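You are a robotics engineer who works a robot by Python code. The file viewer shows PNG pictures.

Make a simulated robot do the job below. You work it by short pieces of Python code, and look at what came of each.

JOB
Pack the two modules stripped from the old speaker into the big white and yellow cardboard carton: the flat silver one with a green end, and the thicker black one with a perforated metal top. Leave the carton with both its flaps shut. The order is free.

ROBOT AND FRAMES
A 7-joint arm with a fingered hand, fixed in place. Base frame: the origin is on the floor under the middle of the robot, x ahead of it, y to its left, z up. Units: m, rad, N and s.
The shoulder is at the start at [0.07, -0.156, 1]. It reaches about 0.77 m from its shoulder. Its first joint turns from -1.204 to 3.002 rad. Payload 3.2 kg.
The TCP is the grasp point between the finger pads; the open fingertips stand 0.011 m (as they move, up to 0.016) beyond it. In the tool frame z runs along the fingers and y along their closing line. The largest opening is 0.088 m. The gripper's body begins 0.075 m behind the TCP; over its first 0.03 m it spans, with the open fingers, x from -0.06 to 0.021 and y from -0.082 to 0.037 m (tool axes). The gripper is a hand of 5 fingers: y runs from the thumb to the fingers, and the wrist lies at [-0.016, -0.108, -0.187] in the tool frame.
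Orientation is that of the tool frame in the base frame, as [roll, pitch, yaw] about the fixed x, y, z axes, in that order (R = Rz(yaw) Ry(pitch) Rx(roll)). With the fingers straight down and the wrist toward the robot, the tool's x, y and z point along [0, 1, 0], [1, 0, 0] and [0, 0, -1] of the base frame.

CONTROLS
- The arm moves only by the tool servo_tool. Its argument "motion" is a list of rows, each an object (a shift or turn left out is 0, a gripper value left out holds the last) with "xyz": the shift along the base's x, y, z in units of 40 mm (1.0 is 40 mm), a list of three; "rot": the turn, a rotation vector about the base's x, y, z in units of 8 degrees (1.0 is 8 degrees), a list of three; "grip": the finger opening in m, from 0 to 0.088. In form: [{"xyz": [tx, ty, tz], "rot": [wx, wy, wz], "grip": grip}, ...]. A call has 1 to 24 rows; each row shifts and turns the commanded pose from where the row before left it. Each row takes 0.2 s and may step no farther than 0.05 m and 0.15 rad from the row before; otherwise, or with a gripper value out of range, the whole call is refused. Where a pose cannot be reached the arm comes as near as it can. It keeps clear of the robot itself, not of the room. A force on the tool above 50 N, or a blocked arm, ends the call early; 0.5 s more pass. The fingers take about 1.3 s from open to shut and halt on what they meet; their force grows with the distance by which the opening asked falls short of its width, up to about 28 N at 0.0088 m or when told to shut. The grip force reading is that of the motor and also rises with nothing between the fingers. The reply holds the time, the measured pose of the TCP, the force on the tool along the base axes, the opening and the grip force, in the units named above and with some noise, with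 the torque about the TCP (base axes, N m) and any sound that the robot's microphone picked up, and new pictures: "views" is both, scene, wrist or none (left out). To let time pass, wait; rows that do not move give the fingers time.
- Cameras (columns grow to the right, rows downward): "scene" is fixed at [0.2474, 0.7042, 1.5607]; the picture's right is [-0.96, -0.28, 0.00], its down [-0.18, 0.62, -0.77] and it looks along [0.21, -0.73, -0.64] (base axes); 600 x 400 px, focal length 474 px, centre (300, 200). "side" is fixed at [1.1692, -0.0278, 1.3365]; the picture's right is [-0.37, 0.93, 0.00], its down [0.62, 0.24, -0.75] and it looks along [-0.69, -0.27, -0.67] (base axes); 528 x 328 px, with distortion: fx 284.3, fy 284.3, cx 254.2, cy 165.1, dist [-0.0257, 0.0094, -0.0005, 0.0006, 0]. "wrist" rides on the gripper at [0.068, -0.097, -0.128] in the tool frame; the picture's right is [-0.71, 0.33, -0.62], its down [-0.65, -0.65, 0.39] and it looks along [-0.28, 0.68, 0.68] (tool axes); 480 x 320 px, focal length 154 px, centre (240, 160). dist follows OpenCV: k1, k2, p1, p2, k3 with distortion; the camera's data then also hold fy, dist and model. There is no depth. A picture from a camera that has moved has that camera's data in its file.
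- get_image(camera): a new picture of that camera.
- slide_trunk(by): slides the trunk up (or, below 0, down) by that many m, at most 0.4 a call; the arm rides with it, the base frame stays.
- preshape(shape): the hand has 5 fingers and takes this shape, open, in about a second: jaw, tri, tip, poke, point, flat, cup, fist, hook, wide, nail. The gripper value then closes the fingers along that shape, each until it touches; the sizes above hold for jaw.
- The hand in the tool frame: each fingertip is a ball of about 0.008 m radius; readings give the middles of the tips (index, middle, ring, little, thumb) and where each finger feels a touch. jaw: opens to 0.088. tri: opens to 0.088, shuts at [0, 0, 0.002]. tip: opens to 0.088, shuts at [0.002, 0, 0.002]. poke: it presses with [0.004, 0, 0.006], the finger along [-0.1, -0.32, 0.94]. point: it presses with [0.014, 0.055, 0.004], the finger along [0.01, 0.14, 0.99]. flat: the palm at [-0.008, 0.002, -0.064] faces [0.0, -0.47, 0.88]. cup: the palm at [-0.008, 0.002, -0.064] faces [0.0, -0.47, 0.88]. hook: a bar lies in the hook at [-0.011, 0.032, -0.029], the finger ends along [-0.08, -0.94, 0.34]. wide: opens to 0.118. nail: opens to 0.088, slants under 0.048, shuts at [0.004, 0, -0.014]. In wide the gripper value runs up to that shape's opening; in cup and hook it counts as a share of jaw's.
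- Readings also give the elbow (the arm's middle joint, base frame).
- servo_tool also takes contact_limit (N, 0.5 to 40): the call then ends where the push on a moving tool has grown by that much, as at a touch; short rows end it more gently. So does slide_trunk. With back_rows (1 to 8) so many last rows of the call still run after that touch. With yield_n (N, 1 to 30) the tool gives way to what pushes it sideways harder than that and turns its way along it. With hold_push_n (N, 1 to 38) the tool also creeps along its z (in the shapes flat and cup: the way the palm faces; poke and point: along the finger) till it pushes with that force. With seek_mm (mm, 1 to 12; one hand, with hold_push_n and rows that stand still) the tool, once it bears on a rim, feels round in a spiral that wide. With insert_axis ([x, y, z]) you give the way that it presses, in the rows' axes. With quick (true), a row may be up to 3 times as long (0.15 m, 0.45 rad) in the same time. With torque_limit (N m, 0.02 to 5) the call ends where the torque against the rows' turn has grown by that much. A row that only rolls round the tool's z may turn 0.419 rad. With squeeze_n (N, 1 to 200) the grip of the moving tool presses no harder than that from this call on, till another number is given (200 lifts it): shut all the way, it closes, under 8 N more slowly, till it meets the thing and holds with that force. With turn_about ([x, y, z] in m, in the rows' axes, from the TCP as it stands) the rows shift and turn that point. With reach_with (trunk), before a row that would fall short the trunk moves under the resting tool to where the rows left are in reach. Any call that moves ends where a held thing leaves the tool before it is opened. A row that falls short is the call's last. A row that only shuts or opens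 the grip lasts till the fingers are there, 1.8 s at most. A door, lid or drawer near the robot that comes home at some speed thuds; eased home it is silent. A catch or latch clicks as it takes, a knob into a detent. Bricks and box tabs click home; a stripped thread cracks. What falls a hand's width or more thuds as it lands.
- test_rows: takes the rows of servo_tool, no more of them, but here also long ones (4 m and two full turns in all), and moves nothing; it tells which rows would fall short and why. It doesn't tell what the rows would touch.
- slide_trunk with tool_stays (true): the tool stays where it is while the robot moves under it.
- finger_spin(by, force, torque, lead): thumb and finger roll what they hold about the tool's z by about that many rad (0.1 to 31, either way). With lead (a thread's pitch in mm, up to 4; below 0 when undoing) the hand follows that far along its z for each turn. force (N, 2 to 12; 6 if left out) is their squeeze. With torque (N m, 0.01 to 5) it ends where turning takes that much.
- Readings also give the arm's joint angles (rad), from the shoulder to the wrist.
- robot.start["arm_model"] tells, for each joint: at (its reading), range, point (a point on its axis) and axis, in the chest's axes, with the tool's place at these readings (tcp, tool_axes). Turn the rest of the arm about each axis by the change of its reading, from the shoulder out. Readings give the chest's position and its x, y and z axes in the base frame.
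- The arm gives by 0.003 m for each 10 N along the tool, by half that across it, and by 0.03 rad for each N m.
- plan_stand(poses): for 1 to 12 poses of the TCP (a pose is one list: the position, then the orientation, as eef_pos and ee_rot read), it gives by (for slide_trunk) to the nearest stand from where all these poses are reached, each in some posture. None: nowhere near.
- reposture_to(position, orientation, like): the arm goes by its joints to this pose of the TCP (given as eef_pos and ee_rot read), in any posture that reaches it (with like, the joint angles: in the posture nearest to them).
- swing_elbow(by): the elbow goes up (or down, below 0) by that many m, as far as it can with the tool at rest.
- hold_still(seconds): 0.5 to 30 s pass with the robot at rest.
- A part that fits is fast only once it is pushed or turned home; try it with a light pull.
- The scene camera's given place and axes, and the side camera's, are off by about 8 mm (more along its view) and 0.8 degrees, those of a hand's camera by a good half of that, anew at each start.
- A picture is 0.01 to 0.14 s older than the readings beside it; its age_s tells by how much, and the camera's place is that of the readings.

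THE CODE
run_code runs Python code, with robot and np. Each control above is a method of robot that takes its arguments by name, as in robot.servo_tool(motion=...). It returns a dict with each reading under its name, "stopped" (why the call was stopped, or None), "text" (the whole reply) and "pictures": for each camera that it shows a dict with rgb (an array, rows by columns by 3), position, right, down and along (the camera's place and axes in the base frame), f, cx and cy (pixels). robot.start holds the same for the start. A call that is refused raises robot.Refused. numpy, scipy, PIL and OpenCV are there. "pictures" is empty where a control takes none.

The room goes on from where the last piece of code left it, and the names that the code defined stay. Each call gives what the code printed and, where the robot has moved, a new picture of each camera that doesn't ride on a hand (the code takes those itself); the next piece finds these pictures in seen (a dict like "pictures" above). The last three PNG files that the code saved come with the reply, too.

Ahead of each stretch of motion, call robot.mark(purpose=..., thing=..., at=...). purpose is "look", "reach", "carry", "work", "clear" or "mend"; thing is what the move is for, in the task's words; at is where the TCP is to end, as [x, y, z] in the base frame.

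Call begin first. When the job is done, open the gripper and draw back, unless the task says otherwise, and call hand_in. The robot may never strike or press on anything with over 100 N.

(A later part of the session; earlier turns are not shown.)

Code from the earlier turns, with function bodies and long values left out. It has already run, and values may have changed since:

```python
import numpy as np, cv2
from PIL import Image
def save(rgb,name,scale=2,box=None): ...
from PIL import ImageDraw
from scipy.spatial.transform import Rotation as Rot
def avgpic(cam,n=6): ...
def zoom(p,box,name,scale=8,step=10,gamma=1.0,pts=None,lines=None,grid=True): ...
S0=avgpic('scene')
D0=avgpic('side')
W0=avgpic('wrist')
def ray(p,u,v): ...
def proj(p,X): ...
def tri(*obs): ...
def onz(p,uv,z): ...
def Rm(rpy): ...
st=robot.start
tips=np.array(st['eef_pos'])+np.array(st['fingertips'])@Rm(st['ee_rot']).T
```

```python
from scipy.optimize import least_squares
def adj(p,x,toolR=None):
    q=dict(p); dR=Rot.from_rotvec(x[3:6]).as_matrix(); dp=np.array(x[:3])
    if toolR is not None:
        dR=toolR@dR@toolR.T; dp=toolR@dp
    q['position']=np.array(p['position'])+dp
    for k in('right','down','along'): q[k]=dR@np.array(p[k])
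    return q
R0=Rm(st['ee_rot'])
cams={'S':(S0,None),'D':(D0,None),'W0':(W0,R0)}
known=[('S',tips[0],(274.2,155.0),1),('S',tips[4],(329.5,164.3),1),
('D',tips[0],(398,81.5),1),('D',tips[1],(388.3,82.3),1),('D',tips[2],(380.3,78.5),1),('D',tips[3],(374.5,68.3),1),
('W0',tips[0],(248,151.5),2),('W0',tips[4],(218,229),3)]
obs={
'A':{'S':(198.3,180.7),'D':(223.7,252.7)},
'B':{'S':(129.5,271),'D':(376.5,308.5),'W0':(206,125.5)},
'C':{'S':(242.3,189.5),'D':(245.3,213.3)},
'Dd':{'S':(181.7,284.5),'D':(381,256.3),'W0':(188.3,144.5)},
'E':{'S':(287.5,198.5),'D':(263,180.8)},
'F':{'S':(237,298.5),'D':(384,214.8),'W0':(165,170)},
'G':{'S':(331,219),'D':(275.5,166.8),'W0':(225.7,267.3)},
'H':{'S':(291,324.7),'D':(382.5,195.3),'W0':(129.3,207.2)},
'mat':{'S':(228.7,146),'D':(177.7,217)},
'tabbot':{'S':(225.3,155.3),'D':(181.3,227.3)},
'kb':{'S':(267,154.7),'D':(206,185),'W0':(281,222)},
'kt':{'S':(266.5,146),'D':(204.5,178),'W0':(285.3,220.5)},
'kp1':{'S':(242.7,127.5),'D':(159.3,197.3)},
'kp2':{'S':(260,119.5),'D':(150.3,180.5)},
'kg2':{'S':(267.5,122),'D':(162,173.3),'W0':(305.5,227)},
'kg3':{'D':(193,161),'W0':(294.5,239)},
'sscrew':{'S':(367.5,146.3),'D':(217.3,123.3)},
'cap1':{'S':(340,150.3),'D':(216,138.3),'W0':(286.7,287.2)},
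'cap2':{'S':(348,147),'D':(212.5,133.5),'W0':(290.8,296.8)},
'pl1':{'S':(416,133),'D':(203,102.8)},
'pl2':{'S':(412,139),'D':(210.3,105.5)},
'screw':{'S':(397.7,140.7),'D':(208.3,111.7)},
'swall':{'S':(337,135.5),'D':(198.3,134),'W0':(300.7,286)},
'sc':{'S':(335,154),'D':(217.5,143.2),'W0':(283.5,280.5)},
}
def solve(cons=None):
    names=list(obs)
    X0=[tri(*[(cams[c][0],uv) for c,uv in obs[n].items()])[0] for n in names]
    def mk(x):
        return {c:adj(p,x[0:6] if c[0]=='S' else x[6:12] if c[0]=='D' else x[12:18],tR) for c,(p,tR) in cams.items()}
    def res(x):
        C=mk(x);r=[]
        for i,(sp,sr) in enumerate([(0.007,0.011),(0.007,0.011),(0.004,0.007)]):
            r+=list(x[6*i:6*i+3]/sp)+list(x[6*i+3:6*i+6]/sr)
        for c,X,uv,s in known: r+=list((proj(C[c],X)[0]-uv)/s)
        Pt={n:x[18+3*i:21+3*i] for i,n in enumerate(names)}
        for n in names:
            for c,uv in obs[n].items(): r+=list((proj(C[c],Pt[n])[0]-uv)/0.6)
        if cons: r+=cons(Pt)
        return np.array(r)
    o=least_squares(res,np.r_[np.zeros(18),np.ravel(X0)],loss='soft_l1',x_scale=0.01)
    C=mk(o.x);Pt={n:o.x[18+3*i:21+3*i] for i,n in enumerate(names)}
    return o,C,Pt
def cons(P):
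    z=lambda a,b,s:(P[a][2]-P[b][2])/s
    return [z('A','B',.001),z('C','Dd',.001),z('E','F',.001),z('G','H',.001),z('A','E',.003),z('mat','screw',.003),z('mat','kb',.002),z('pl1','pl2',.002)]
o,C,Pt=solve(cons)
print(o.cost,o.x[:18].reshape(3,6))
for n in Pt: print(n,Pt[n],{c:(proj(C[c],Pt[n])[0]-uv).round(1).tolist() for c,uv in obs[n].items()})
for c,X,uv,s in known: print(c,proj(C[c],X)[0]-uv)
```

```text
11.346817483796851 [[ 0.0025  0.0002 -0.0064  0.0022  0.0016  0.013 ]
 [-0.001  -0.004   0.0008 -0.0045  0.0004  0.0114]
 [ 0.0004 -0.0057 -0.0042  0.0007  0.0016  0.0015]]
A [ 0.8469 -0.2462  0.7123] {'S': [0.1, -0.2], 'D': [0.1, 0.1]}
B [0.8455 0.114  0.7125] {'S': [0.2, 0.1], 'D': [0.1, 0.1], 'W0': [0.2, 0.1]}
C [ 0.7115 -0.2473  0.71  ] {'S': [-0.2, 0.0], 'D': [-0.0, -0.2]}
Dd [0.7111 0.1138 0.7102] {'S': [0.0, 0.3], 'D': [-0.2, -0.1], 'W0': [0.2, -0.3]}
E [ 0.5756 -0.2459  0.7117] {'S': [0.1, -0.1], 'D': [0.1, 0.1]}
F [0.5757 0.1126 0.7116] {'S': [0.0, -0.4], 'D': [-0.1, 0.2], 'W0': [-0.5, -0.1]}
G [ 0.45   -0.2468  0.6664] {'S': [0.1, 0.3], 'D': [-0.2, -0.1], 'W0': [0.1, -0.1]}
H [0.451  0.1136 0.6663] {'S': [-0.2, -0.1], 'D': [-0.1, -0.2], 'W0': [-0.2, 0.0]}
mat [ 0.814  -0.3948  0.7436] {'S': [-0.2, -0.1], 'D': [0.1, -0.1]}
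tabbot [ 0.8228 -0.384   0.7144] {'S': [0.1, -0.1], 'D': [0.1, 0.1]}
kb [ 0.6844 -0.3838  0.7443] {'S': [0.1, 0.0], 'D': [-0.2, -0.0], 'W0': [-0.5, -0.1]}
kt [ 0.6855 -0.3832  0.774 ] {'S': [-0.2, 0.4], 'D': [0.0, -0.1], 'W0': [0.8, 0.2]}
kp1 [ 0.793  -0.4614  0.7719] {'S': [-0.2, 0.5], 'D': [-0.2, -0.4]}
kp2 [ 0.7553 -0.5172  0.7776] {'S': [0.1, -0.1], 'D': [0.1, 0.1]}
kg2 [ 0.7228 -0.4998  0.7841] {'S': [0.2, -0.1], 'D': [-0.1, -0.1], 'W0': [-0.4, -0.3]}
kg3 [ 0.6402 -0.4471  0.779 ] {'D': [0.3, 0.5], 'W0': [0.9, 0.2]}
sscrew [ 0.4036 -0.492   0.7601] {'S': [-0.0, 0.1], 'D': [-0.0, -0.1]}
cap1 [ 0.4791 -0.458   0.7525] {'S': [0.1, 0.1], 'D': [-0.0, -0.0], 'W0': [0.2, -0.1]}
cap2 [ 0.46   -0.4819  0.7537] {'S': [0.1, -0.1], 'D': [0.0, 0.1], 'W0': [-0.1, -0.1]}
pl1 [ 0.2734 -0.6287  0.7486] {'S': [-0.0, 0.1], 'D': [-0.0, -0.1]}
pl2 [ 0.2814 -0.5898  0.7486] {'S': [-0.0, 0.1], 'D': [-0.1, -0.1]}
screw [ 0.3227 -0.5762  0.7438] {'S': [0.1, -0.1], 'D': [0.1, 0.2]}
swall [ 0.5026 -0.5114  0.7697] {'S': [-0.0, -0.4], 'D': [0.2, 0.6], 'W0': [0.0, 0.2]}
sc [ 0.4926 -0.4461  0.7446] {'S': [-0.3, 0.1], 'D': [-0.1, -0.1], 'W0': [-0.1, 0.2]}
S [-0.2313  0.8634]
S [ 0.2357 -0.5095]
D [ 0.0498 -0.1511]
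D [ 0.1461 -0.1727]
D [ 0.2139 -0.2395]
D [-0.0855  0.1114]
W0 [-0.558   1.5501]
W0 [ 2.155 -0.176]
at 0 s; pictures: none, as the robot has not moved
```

```python
S,D,W=C['S'],C['D'],C['W0']
XC=o.x[:18].copy()
def vert(p,uv,xy):
    o_,d=ray(p,*uv);t=((np.array(xy)-o_[:2])@d[:2])/(d[:2]@d[:2]);return o_+t*d
print('bottom',vert(D,(230.3,298.3),Pt['A'][:2]),vert(S,(153.3,335),Pt['B'][:2]),vert(S,(244.5,361),Pt['F'][:2]))
def ony(p,uv,y):
    o_,d=ray(p,*uv);return o_+d*(y-o_[1])/d[1]
print('inner floor',ony(S,(230,248.5),-0.242),ony(S,(255,254),-0.242))
print('black bottom',onz(D,(161.3,204),0.744),onz(S,(242,134.5),0.744),onz(W,(289,239),0.744))
print('black grille',onz(D,(172.5,192),0.779),onz(S,(248,130.5),0.779))
print('silver top',[onz(S,uv,0.760) for uv in [(354,139),(379,141),(378.3,152.8),(352.7,151)]])
print('silver top D',[onz(D,uv,0.760) for uv in [(205,128.7),(212.5,117),(228.5,119.3),(222,131)]])
print('silver bottom',[onz(S,uv,0.744) for uv in [(334.5,155),(378,158.5),(385,158)]])
print('green',[onz(S,uv,0.760) for uv in [(382,141),(386.5,141),(385.5,153),(382,153)]],[onz(D,uv,0.760) for uv in [(214,114),(230.5,116)]])
print('wall',[onz(S,uv,0.769) for uv in [(337,135.5),(380,138.5)]])
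print('speaker',onz(D,(135,191),0.744),onz(D,(188,139),0.744),onz(S,(339.5,134),0.744),onz(W,(303,289),0.744))
zoom(D,(0,0,200,210),'a.png',5,step=10,gamma=0.55)
zoom(S,(235,0,440,150),'b.png',5,step=10,gamma=0.6)
# top-down rectified views
def topdown(p,z,xr,yr,ppm=2500):
    xs=np.arange(xr[1],xr[0],-1/ppm);ys=np.arange(yr[1],yr[0],-1/ppm)
    X,Y=np.meshgrid(xs,ys,indexing='ij')
    uv=proj(p,np.c_[X.ravel(),Y.ravel(),np.full(X.size,z)])-0.5
    im=cv2.remap(p['rgb'],uv[:,0].reshape(X.shape).astype(np.float32),uv[:,1].reshape(X.shape).astype(np.float32),cv2.INTER_CUBIC)
    im=Image.fromarray((255*(im/255.)**0.7).astype(np.uint8));d=ImageDraw.Draw(im)
    for x in np.arange(np.ceil(xr[0]/.02)*.02,xr[1],.02):
        d.text((0,(xr[1]-x)*ppm-5),'%.2f'%x,fill=(255,255,0))
        for y in np.arange(np.ceil(yr[0]/.02)*.02,yr[1],.02):
            a,b=(yr[1]-y)*ppm,(xr[1]-x)*ppm;d.ellipse([a-1,b-1,a+1,b+1],fill=(255,0,255))
    for y in np.arange(np.ceil(yr[0]/.02)*.02,yr[1],.02): d.text(((yr[1]-y)*ppm-12,0),'%.2f'%y,fill=(255,255,0))
    return np.array(im)
Image.fromarray(np.hstack([topdown(p,0.779,(0.61,0.83),(-0.56,-0.35),2200) for p in (S,D,W)])).save('c.png')
```

```text
bottom [ 0.8468 -0.2461  0.4521] [0.8429 0.1114 0.4527] [0.5778 0.1138 0.457 ]
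inner floor [ 0.7721 -0.242   0.4575] [ 0.6866 -0.242   0.4586]
black bottom [ 0.7938 -0.4612  0.744 ] [ 0.7988 -0.4662  0.744 ] [ 0.6443 -0.451   0.744 ]
black grille [ 0.7694 -0.4332  0.779 ] [ 0.7662 -0.4421  0.779 ]
silver top [array([ 0.4506, -0.52  ,  0.76  ]), array([ 0.3755, -0.5315,  0.76  ]), array([ 0.3667, -0.4682,  0.76  ]), array([ 0.4407, -0.4552,  0.76  ])]
silver top D [array([ 0.4512, -0.5165,  0.76  ]), array([ 0.3721, -0.5289,  0.76  ]), array([ 0.3642, -0.4654,  0.76  ]), array([ 0.4414, -0.4533,  0.76  ])]
silver bottom [array([ 0.492, -0.442,  0.744]), array([ 0.3648, -0.4622,  0.744 ]), array([ 0.3454, -0.4708,  0.744 ])]
green [array([ 0.3667, -0.5341,  0.76  ]), array([ 0.3536, -0.5382,  0.76  ]), array([ 0.3463, -0.4734,  0.76  ]), array([ 0.3561, -0.4703,  0.76  ])] [array([ 0.351 , -0.5338,  0.76  ]), array([ 0.3405, -0.4685,  0.76  ])]
wall [array([ 0.5021, -0.5101,  0.769 ]), array([ 0.3735, -0.532 ,  0.769 ])]
speaker [ 0.7819 -0.561   0.744 ] [ 0.5094 -0.5539  0.744 ] [ 0.5046 -0.5596  0.744 ] [ 0.5079 -0.5635  0.744 ]
at 0 s; pictures: a.png, b.png, c.png
```

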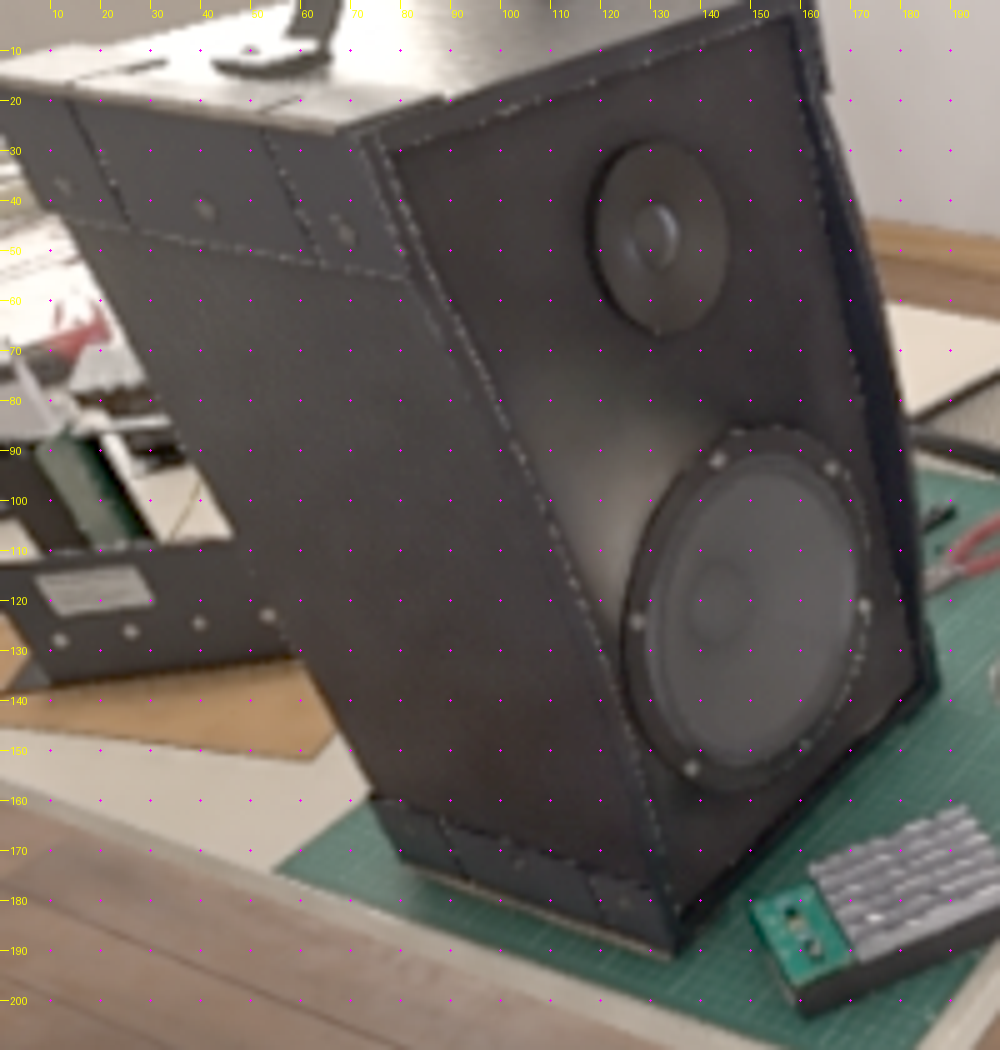

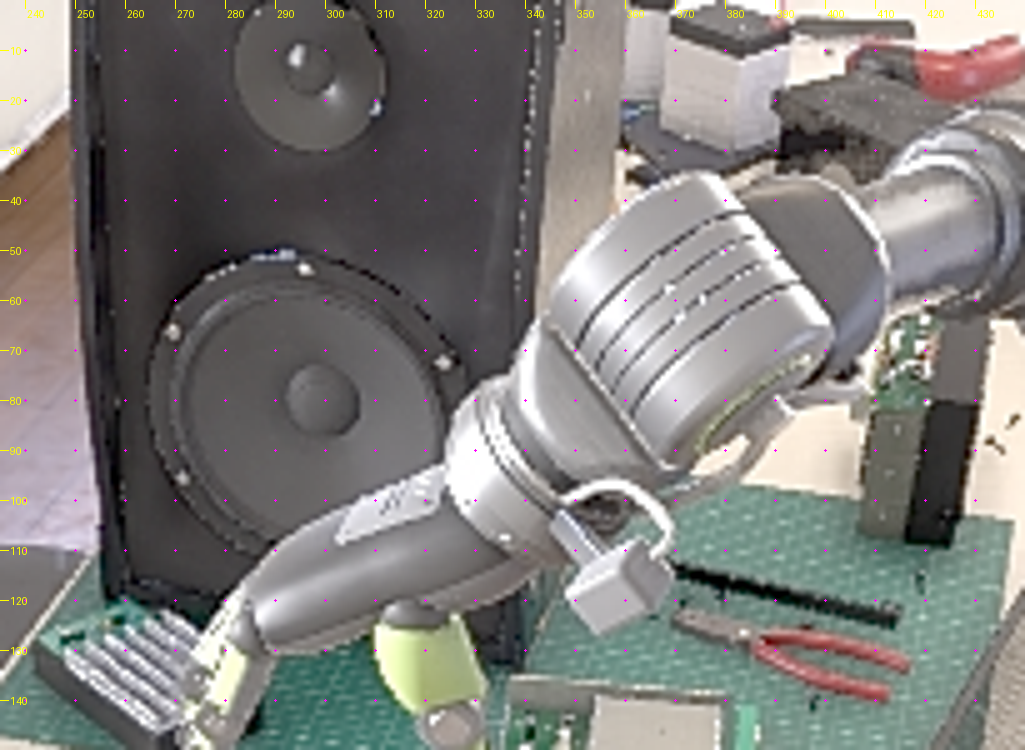

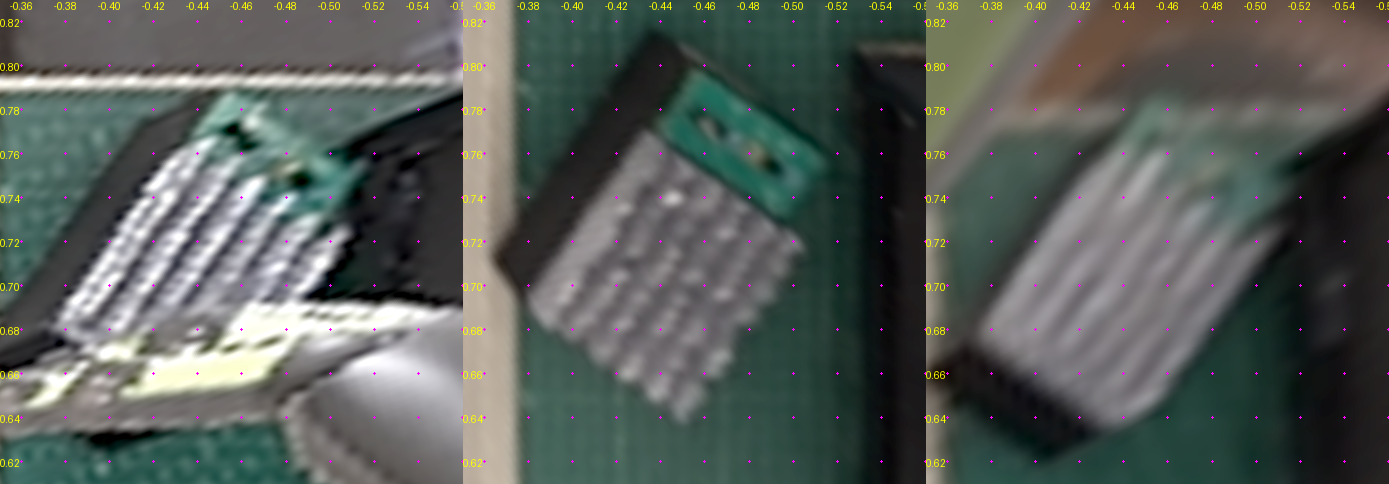

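```python
am=st['arm_model']
q_at=np.array(am['at']);JP=np.array(am['point']);JA=np.array(am['axis']);JA/=np.linalg.norm(JA,axis=1)[:,None]
JR=np.array(am['range']);T0=np.array(am['tcp']);TA=np.array(am['tool_axes']).T
def rod(a,t):
    K=np.array([[0,-a[2],a[1]],[a[2],0,-a[0]],[-a[1],a[0],0]]);return np.eye(3)+np.sin(t)*K+(1-np.cos(t))*K@K
def fk(q,h,full=False):
    R=np.eye(3);t=np.array([0.0014,-0.0005,h]);pts=[];ax=[];Ts=[]
    for i in range(7):
        pts.append(R@JP[i]+t);ax.append(R@JA[i])
        Ri=rod(JA[i],q[i]-q_at[i]);t=t+R@(JP[i]-Ri@JP[i]);R=R@Ri;Ts.append((R,t))
    p=R@T0+t;Rt=R@TA
    return (p,Rt,np.array(pts),np.array(ax),Ts) if full else (p,Rt)
print(fk(st['joint angles'],0.9993))
for q4 in [0.035,0.1,0.15,0.2,0.25,0.3,0.4,0.5,0.7,1.0,1.7]:
    q=q_at.copy();q[3]=q4;pts=fk(q,1,True)[2];print(q4,np.linalg.norm(pts[5]-pts[1]))
print(fk(np.zeros(7),0,True)[:4])
print('hand axis in tool',TA.T@JA[6],'wrist',TA.T@(JP[5]-T0))
pts=fk(q_at,0.9993,True)[2]
zoom(S,(260,0,600,260),'a.png',4,step=10,pts=proj(S,pts))
print(proj(S,pts), [(p-S['position'])@S['along'] for p in pts])
```

```text
(array([0.4527, 0.0314, 1.0606]), array([[ 0.0012,  1.    , -0.0004],
       [ 1.    , -0.0012,  0.0008],
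       [ 0.0008, -0.0004, -1.    ]]))
0.035 0.5518758338349605
0.1 0.5531035588542722
0.15 0.5536542638158928
0.2 0.5538622144230999
0.25 0.5537272770397168
0.3 0.5532495383804952
0.4 0.5512671055240146
0.5 0.5479200127477191
0.7 0.5371697867272843
1.0 0.5111380036718592
1.7 0.4078977581930828
(array([ 0.045 , -0.14  , -0.7645]), array([[-0.    ,  0.7991, -0.6012],
       [ 1.    , -0.0005, -0.0007],
       [-0.0009, -0.6012, -0.7991]]), array([[ 0.0709, -0.0898,  0.0004],
       [ 0.0709, -0.1554,  0.0005],
       [ 0.071 , -0.1555, -0.074 ],
       [ 0.0429, -0.1556, -0.248 ],
       [ 0.0711, -0.1558, -0.3447],
       [ 0.0713, -0.156 , -0.5505],
       [ 0.0713, -0.156 , -0.6055]]), array([[ 0.    , -1.    ,  0.0008],
       [-1.    ,  0.0001, -0.0006],
       [ 0.0007, -0.0007, -1.    ],
       [ 0.    ,  1.    , -0.0008],
       [ 0.0007, -0.0009, -1.    ],
       [-0.    , -1.    ,  0.0009],
       [ 0.0007, -0.0009, -1.    ]]))
hand axis in tool [0.     0.6018 0.7986] wrist [-0.0162 -0.1077 -0.1868]
[[512.7117 182.8338]
 [511.5501 163.4165]
 [499.0919 128.1939]
 [463.2083  46.4151]
 [434.5472  41.1295]
 [372.3798  63.2498]
 [349.1555  86.7374]] [np.float64(0.8983553993507296), np.float64(0.9462852768045512), np.float64(0.9454474965689607), np.float64(0.9247195996300778), np.float64(0.8582425827900154), np.float64(0.7227788006222139), np.float64(0.758481828360473)]
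at 0 s; pictures: a.png
```

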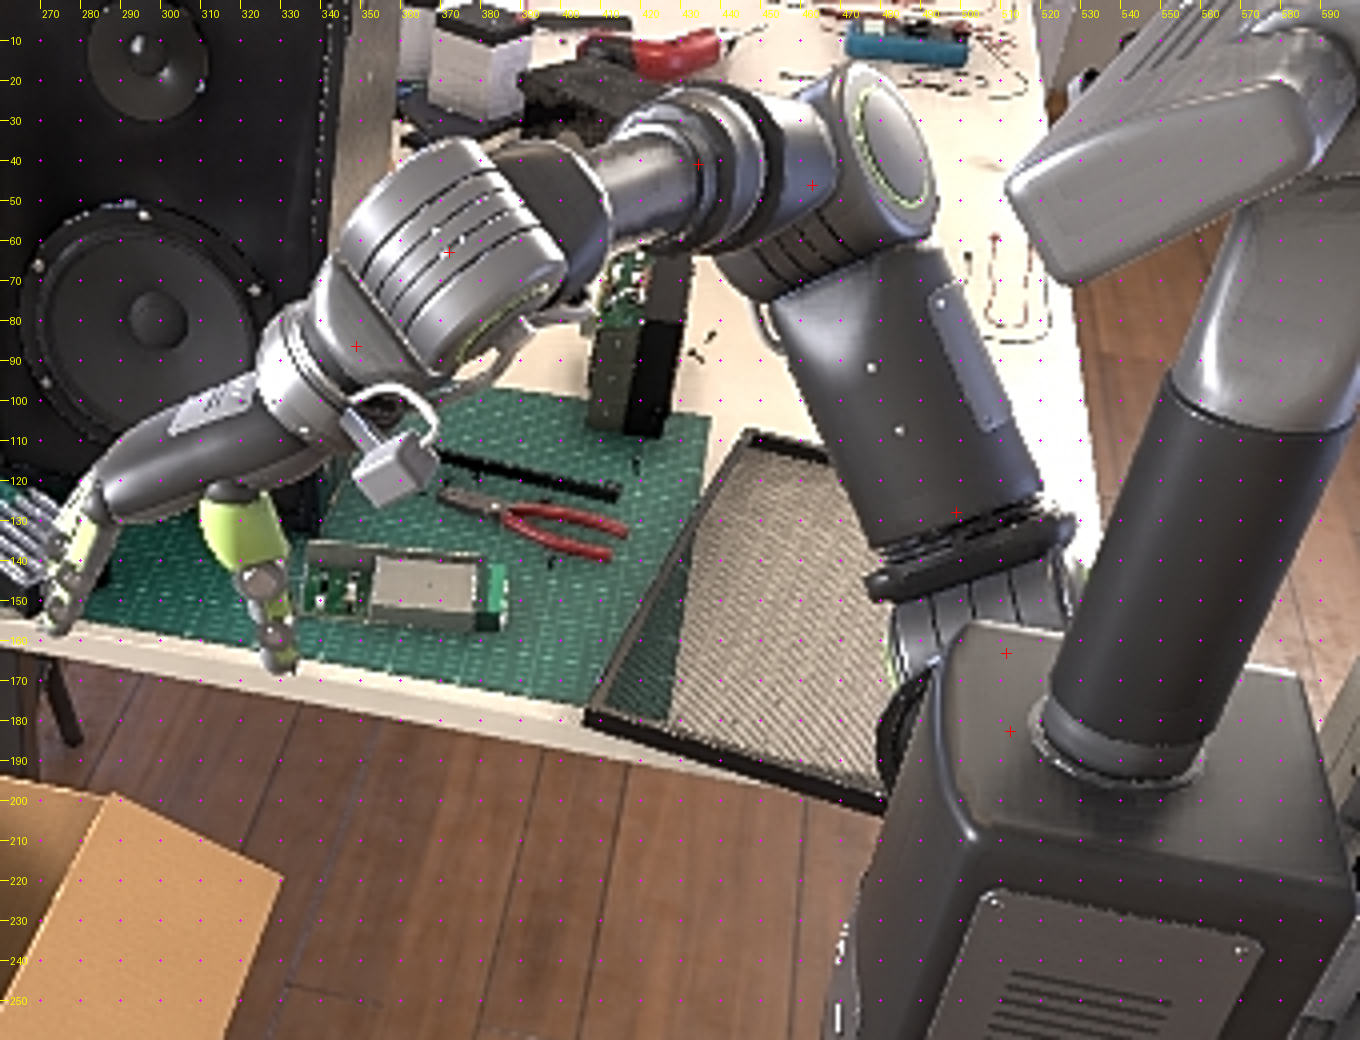

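```python
p0=np.array(st['eef_pos'])
def totool(X): return R0.T@(np.array(X)-p0)
for n,a,b in [('idxMCP',(285.5,124),(410,46)),('idxPIP',(278,144),(404,66)),('idxDIP',(274.5,152),(400,76)),('plate',(313,100),(404,17))]:
    X,e=tri((S,a),(D,b));print(n,totool(X),e)
for n,uv,xt in [('thumbIP',(328,158.5),0.004),('thumbMCP',(324.5,145.5),0.008),('thumbbase',(318,124),0.005),('cuff',(336,95),-0.0),('cam',(359,117),0.075),('camtop',(362,108),0.075),('cable',(362,98),0.07)]:
    print(n,totool(ony(S,uv,p0[1]+xt)))
def onx(p,uv,x):
    o_,d=ray(p,*uv);return o_+d*(x-o_[0])/d[0]
for n,uv,yt in [('idxMCP',(410,46),0.027),('midMCP',(399,44),0.027),('ringMCP',(388,42),0.025),('litMCP',(378.5,39),0.02),('handL',(417,20),-0.02),('handR',(384,20),-0.02),('cuffL',(421,5),-0.06),('cuffR',(391,5),-0.06)]:
    print(n,totool(onx(D,uv,p0[0]+yt)))
print('camera in tool',totool(W['position']))
zoom(S,(260,25,420,175),'a.png',8,step=10,gamma=0.8)
zoom(D,(290,0,470,100),'b.png',7,step=10,gamma=0.7)
```

```text
idxMCP [ 0.0105  0.0269 -0.0709] [0.0011, 0.0011]
idxPIP [ 0.0121  0.0401 -0.031 ] [0.001, 0.001]
idxDIP [ 0.0102  0.048  -0.0112] [0.001, 0.001]
plate [-0.014  -0.0152 -0.1129] [0.0013, 0.0013]
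thumbIP [ 0.004  -0.0491 -0.0117]
thumbMCP [ 0.0081 -0.0428 -0.0403]
thumbbase [ 0.0052 -0.0295 -0.0789]
cuff [ 0.0004 -0.0566 -0.1342]
cam [ 0.0755 -0.1084 -0.1445]
camtop [ 0.0755 -0.1115 -0.1596]
cable [ 0.0705 -0.1094 -0.1725]
idxMCP [ 0.0112  0.0269 -0.0699]
midMCP [-0.011   0.0269 -0.0713]
ringMCP [-0.0335  0.0249 -0.072 ]
litMCP [-0.054   0.0199 -0.0743]
handL [ 0.0125 -0.0202 -0.1095]
handR [-0.0527 -0.0202 -0.1032]
cuffL [ 0.0144 -0.0602 -0.1304]
cuffR [-0.046  -0.0602 -0.1255]
camera in tool [ 0.0687 -0.1012 -0.1321]
at 0 s; pictures: a.png, b.png
```

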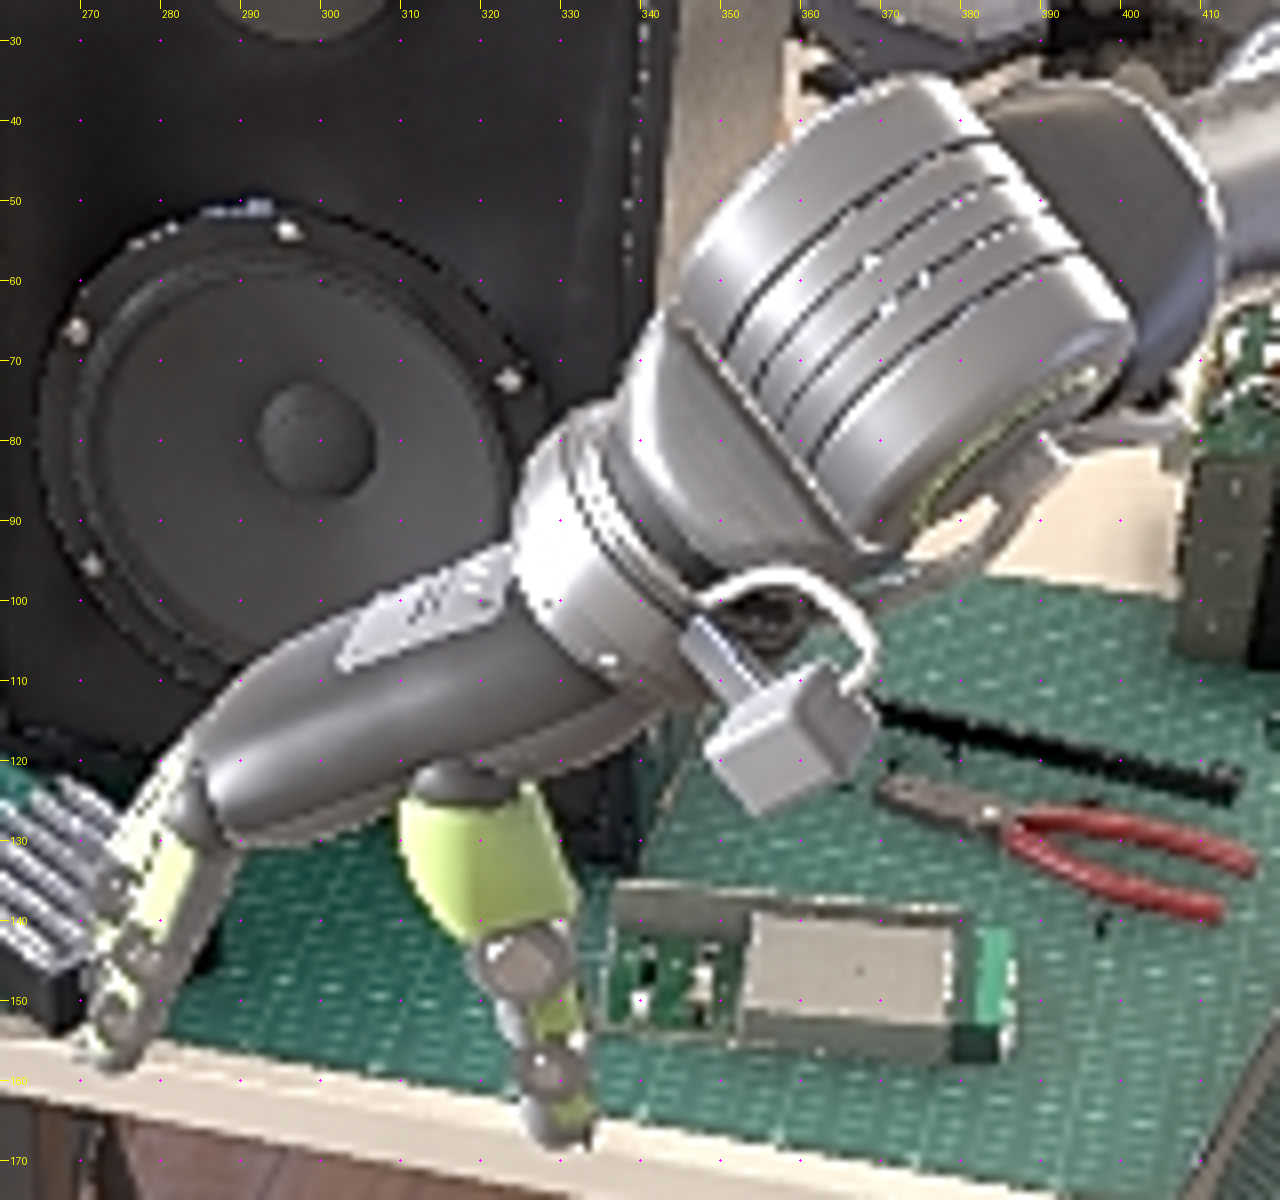

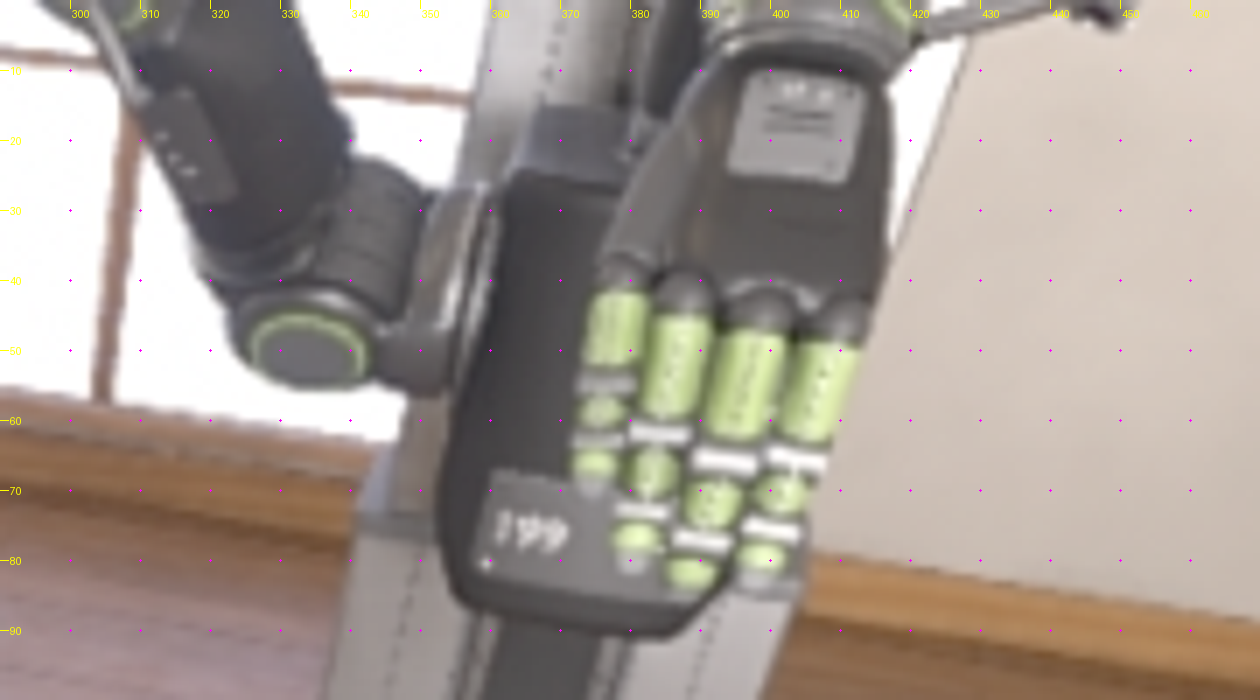

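```python
WT=TA.T@(JP[5]-T0);HA=TA.T@JA[6]
def chain(a,b,ra,rb,n):
    return [np.r_[np.array(a)*(1-t)+np.array(b)*t,ra*(1-t)+rb*t] for t in np.linspace(0,1,n)]
def hand_spheres(op=0.088,tips_=None):
    L=[];N=[]
    def add(s,n): L.extend(s);N.extend([n]*len(s))
    y=op/2+0.008
    T=tips_ if tips_ is not None else [[0.009,y-.001,0],[-0.01,y,0.003],[-0.028,y-.001,0],[-0.045,y-0.004,-0.018],[0,-y,0.002]]
    for nm,m,t in zip(['index','middle','ring','little'],[(0.010,0.025,-0.07),(-0.011,0.025,-0.071),(-0.032,0.023,-0.072),(-0.051,0.018,-0.075)],T):
        t=np.array(t);m=np.array(m);pip=(m*0.45+t*0.55)+np.array([0,0.002+max(0,0.052-t[1])*0.45,0])
        add(chain(m,pip,0.012,0.011,4)+chain(pip,t,0.011,0.0085,5)[1:-1],nm);add([np.r_[t,0.008]],nm+'tip')
    t=np.array(T[4]);b=np.array([0.002,-0.03,-0.075]);m=(b+t)/2+np.array([0.003,-0.002-max(0,0.052+t[1])*0.2,-0.003])
    add(chain(b,m,0.02,0.014,4)+chain(m,t,0.014,0.009,5)[1:-1],'thumb');add([np.r_[t,0.008]],'thumbtip')
    for x in(0.002,-0.018,-0.04):
        add(chain((x*0.8,-0.04,-0.105),(x*1.05,0.014,-0.079),0.022,0.017,5),'palm')
    add(chain(WT+HA*0.055,WT+HA*0.085,0.033,0.032,3),'cuff')
    add([np.r_[0.074,-0.108,-0.141,0.023]],'cam');add(chain((0.01,-0.07,-0.14),(0.07,-0.1,-0.145),0.01,0.01,5),'stalk')
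    return np.array(L),N
def arm_spheres(q,h):
    p,R,pts,ax,Ts=fk(q,h,True);L=[];N=[]
    def add(s,n): L.extend(s);N.extend([n]*len(s))
    add(chain(pts[5]-ax[5]*0.016,pts[5]+ax[5]*0.016,0.042,0.042,3),'wrist')
    add(chain(pts[5]+ax[6]*0.03-ax[5]*0.012,pts[5]+ax[6]*0.03+ax[5]*0.012,0.034,0.034,2),'fork')
    add(chain(pts[5]-ax[4]*0.03,pts[5]-ax[4]*0.06,0.036,0.034,3),'fore1')
    add(chain(pts[5]-ax[4]*0.08,pts[5]-ax[4]*0.17,0.025,0.025,6),'fore2')
    add(chain(pts[5]-ax[4]*0.19,pts[3],0.04,0.048,5),'fore3')
    add(chain(pts[3]-ax[3]*0.02,pts[3]+ax[3]*0.02,0.05,0.05,2),'elbow')
    add(chain(pts[3],pts[1],0.048,0.05,7),'upper')
    return np.array(L),N
def place(Sp,p,R): return np.c_[Sp[:,:3]@R.T+p,Sp[:,3]]
def drawsph(pic,Sp,box,name,scale=4,gamma=0.8,extra=None):
    zoom(pic,box,name,scale,grid=False,gamma=gamma,lines=extra)
    im=Image.open(name);d=ImageDraw.Draw(im);uv=proj(pic,Sp[:,:3]);z=(Sp[:,:3]-pic['position'])@pic['along']
    for (u,v),r in zip(uv,Sp[:,3]/z*pic['f']):
        d.ellipse([(u-r-box[0])*scale,(v-r-box[1])*scale,(u+r-box[0])*scale,(v+r-box[1])*scale],outline=(255,0,0))
    im.save(name)
def Rz(a): return Rot.from_euler('z',a).as_matrix()
def Ry(a): return Rot.from_euler('y',a).as_matrix()
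def Rx(a): return Rot.from_euler('x',a).as_matrix()
def bx(x0,x1,y0,y1,z0,z1): return (np.array([x0+x1,y0+y1,z0+z1])/2,np.array([x1-x0,y1-y0,z1-z0])/2,np.eye(3))
HX,HZ=0.576,0.711
def flapbox(ang): # ang: elevation from the direction toward the robot, deg; 180 = shut
    a=np.radians(ang);u=np.array([-np.cos(a),0,np.sin(a)]);n=np.cross(u,[0,1,0])
    return (np.array([HX,-0.0665,HZ])+u*0.0675,np.array([0.0675,0.18,0.002]),np.c_[u,[0,1,0],n])
ENV={'near':bx(0.576,0.580,-0.246,0.113,0.454,0.712),'far':bx(0.842,0.846,-0.246,0.113,0.454,0.711),
'endR':bx(0.576,0.846,-0.246,-0.242,0.454,0.711),'endL':bx(0.576,0.846,0.109,0.113,0.454,0.711),
'farflap':bx(0.711,0.846,-0.247,0.114,0.707,0.712),'nearflap':flapbox(-20),'floor':bx(0.55,0.87,-0.27,0.135,0.42,0.458),
'table':bx(0.05,0.823,-2,-0.384,0.714,0.744),'speaker':bx(0.502,0.787,-0.85,-0.548,0.744,1.25),'grille':bx(0.0,0.26,-0.75,-0.35,0.744,0.775)}
def sd(Sp,b):
    c,hf,R=b;d=np.abs((Sp[:,:3]-c)@R)-hf
    return np.linalg.norm(np.maximum(d,0),axis=1)+np.minimum(d.max(1),0)-Sp[:,3]
def clear(Sp,N,env=ENV,top=4):
    out=[]
    for k,b in env.items():
        d=sd(Sp,b);i=d.argmin();out.append((round(float(d[i]),4),k,N[i]))
    return sorted(out)[:top]
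def boxlines(pic,b):
    c,hf,R=b;V=[c+R@(hf*np.array([i,j,k])) for i in(-1,1) for j in(-1,1) for k in(-1,1)];uv=proj(pic,V)
    return [(uv[i],uv[j]) for i in range(8) for j in range(i) if bin(i^j).count('1')==1]
BLK=(np.array([0.7165,-0.4545,0.7615]),np.array([0.0675,0.04,0.0175]),Rz(np.radians(-35.3)))
SIL=(np.array([0.4225,-0.4885,0.752]),np.array([0.077,0.035,0.008]),Rz(np.radians(9)))
Hs,HN=hand_spheres();As,AN=arm_spheres(np.array(st['joint angles']),0.9993)
allS=np.r_[place(Hs,p0,R0),As]
drawsph(S,allS,(220,0,560,220),'a.png',4,extra=boxlines(S,BLK)+boxlines(S,SIL))
zoom(D,(135,95,245,235),'b.png',9,gamma=0.7,lines=boxlines(D,BLK)+boxlines(D,SIL))
print('speaker top',vert(D,(67,26),(0.783,-0.56)),vert(D,(88,19),(0.74,-0.555)),onx(D,(166,18),0.505),onx(D,(177,60),0.505),onx(D,(183,100),0.505),onx(D,(82,55),0.783),onx(D,(103,92),0.783),onx(D,(120,135),0.783))
print('grille',tri((S,(406.5,178)),(D,(260.5,112))),onz(D,(289,88),0.77),onz(S,(447,108),0.76))
```

```text
speaker top [ 0.784  -0.5607  1.1873] [ 0.7395 -0.5546  1.1889] [ 0.505  -0.5531  1.1349] [ 0.505  -0.5423  1.0246] [ 0.505  -0.5474  0.8957] [ 0.783  -0.5528  1.1346] [ 0.783  -0.5337  1.0593] [ 0.783  -0.5321  0.9489]
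grille (array([ 0.2715, -0.3726,  0.7593]), [0.0009, 0.0009]) [ 0.0559 -0.3244  0.77  ] [ 0.1908 -0.7996  0.76  ]
at 0 s; pictures: a.png, b.png
```

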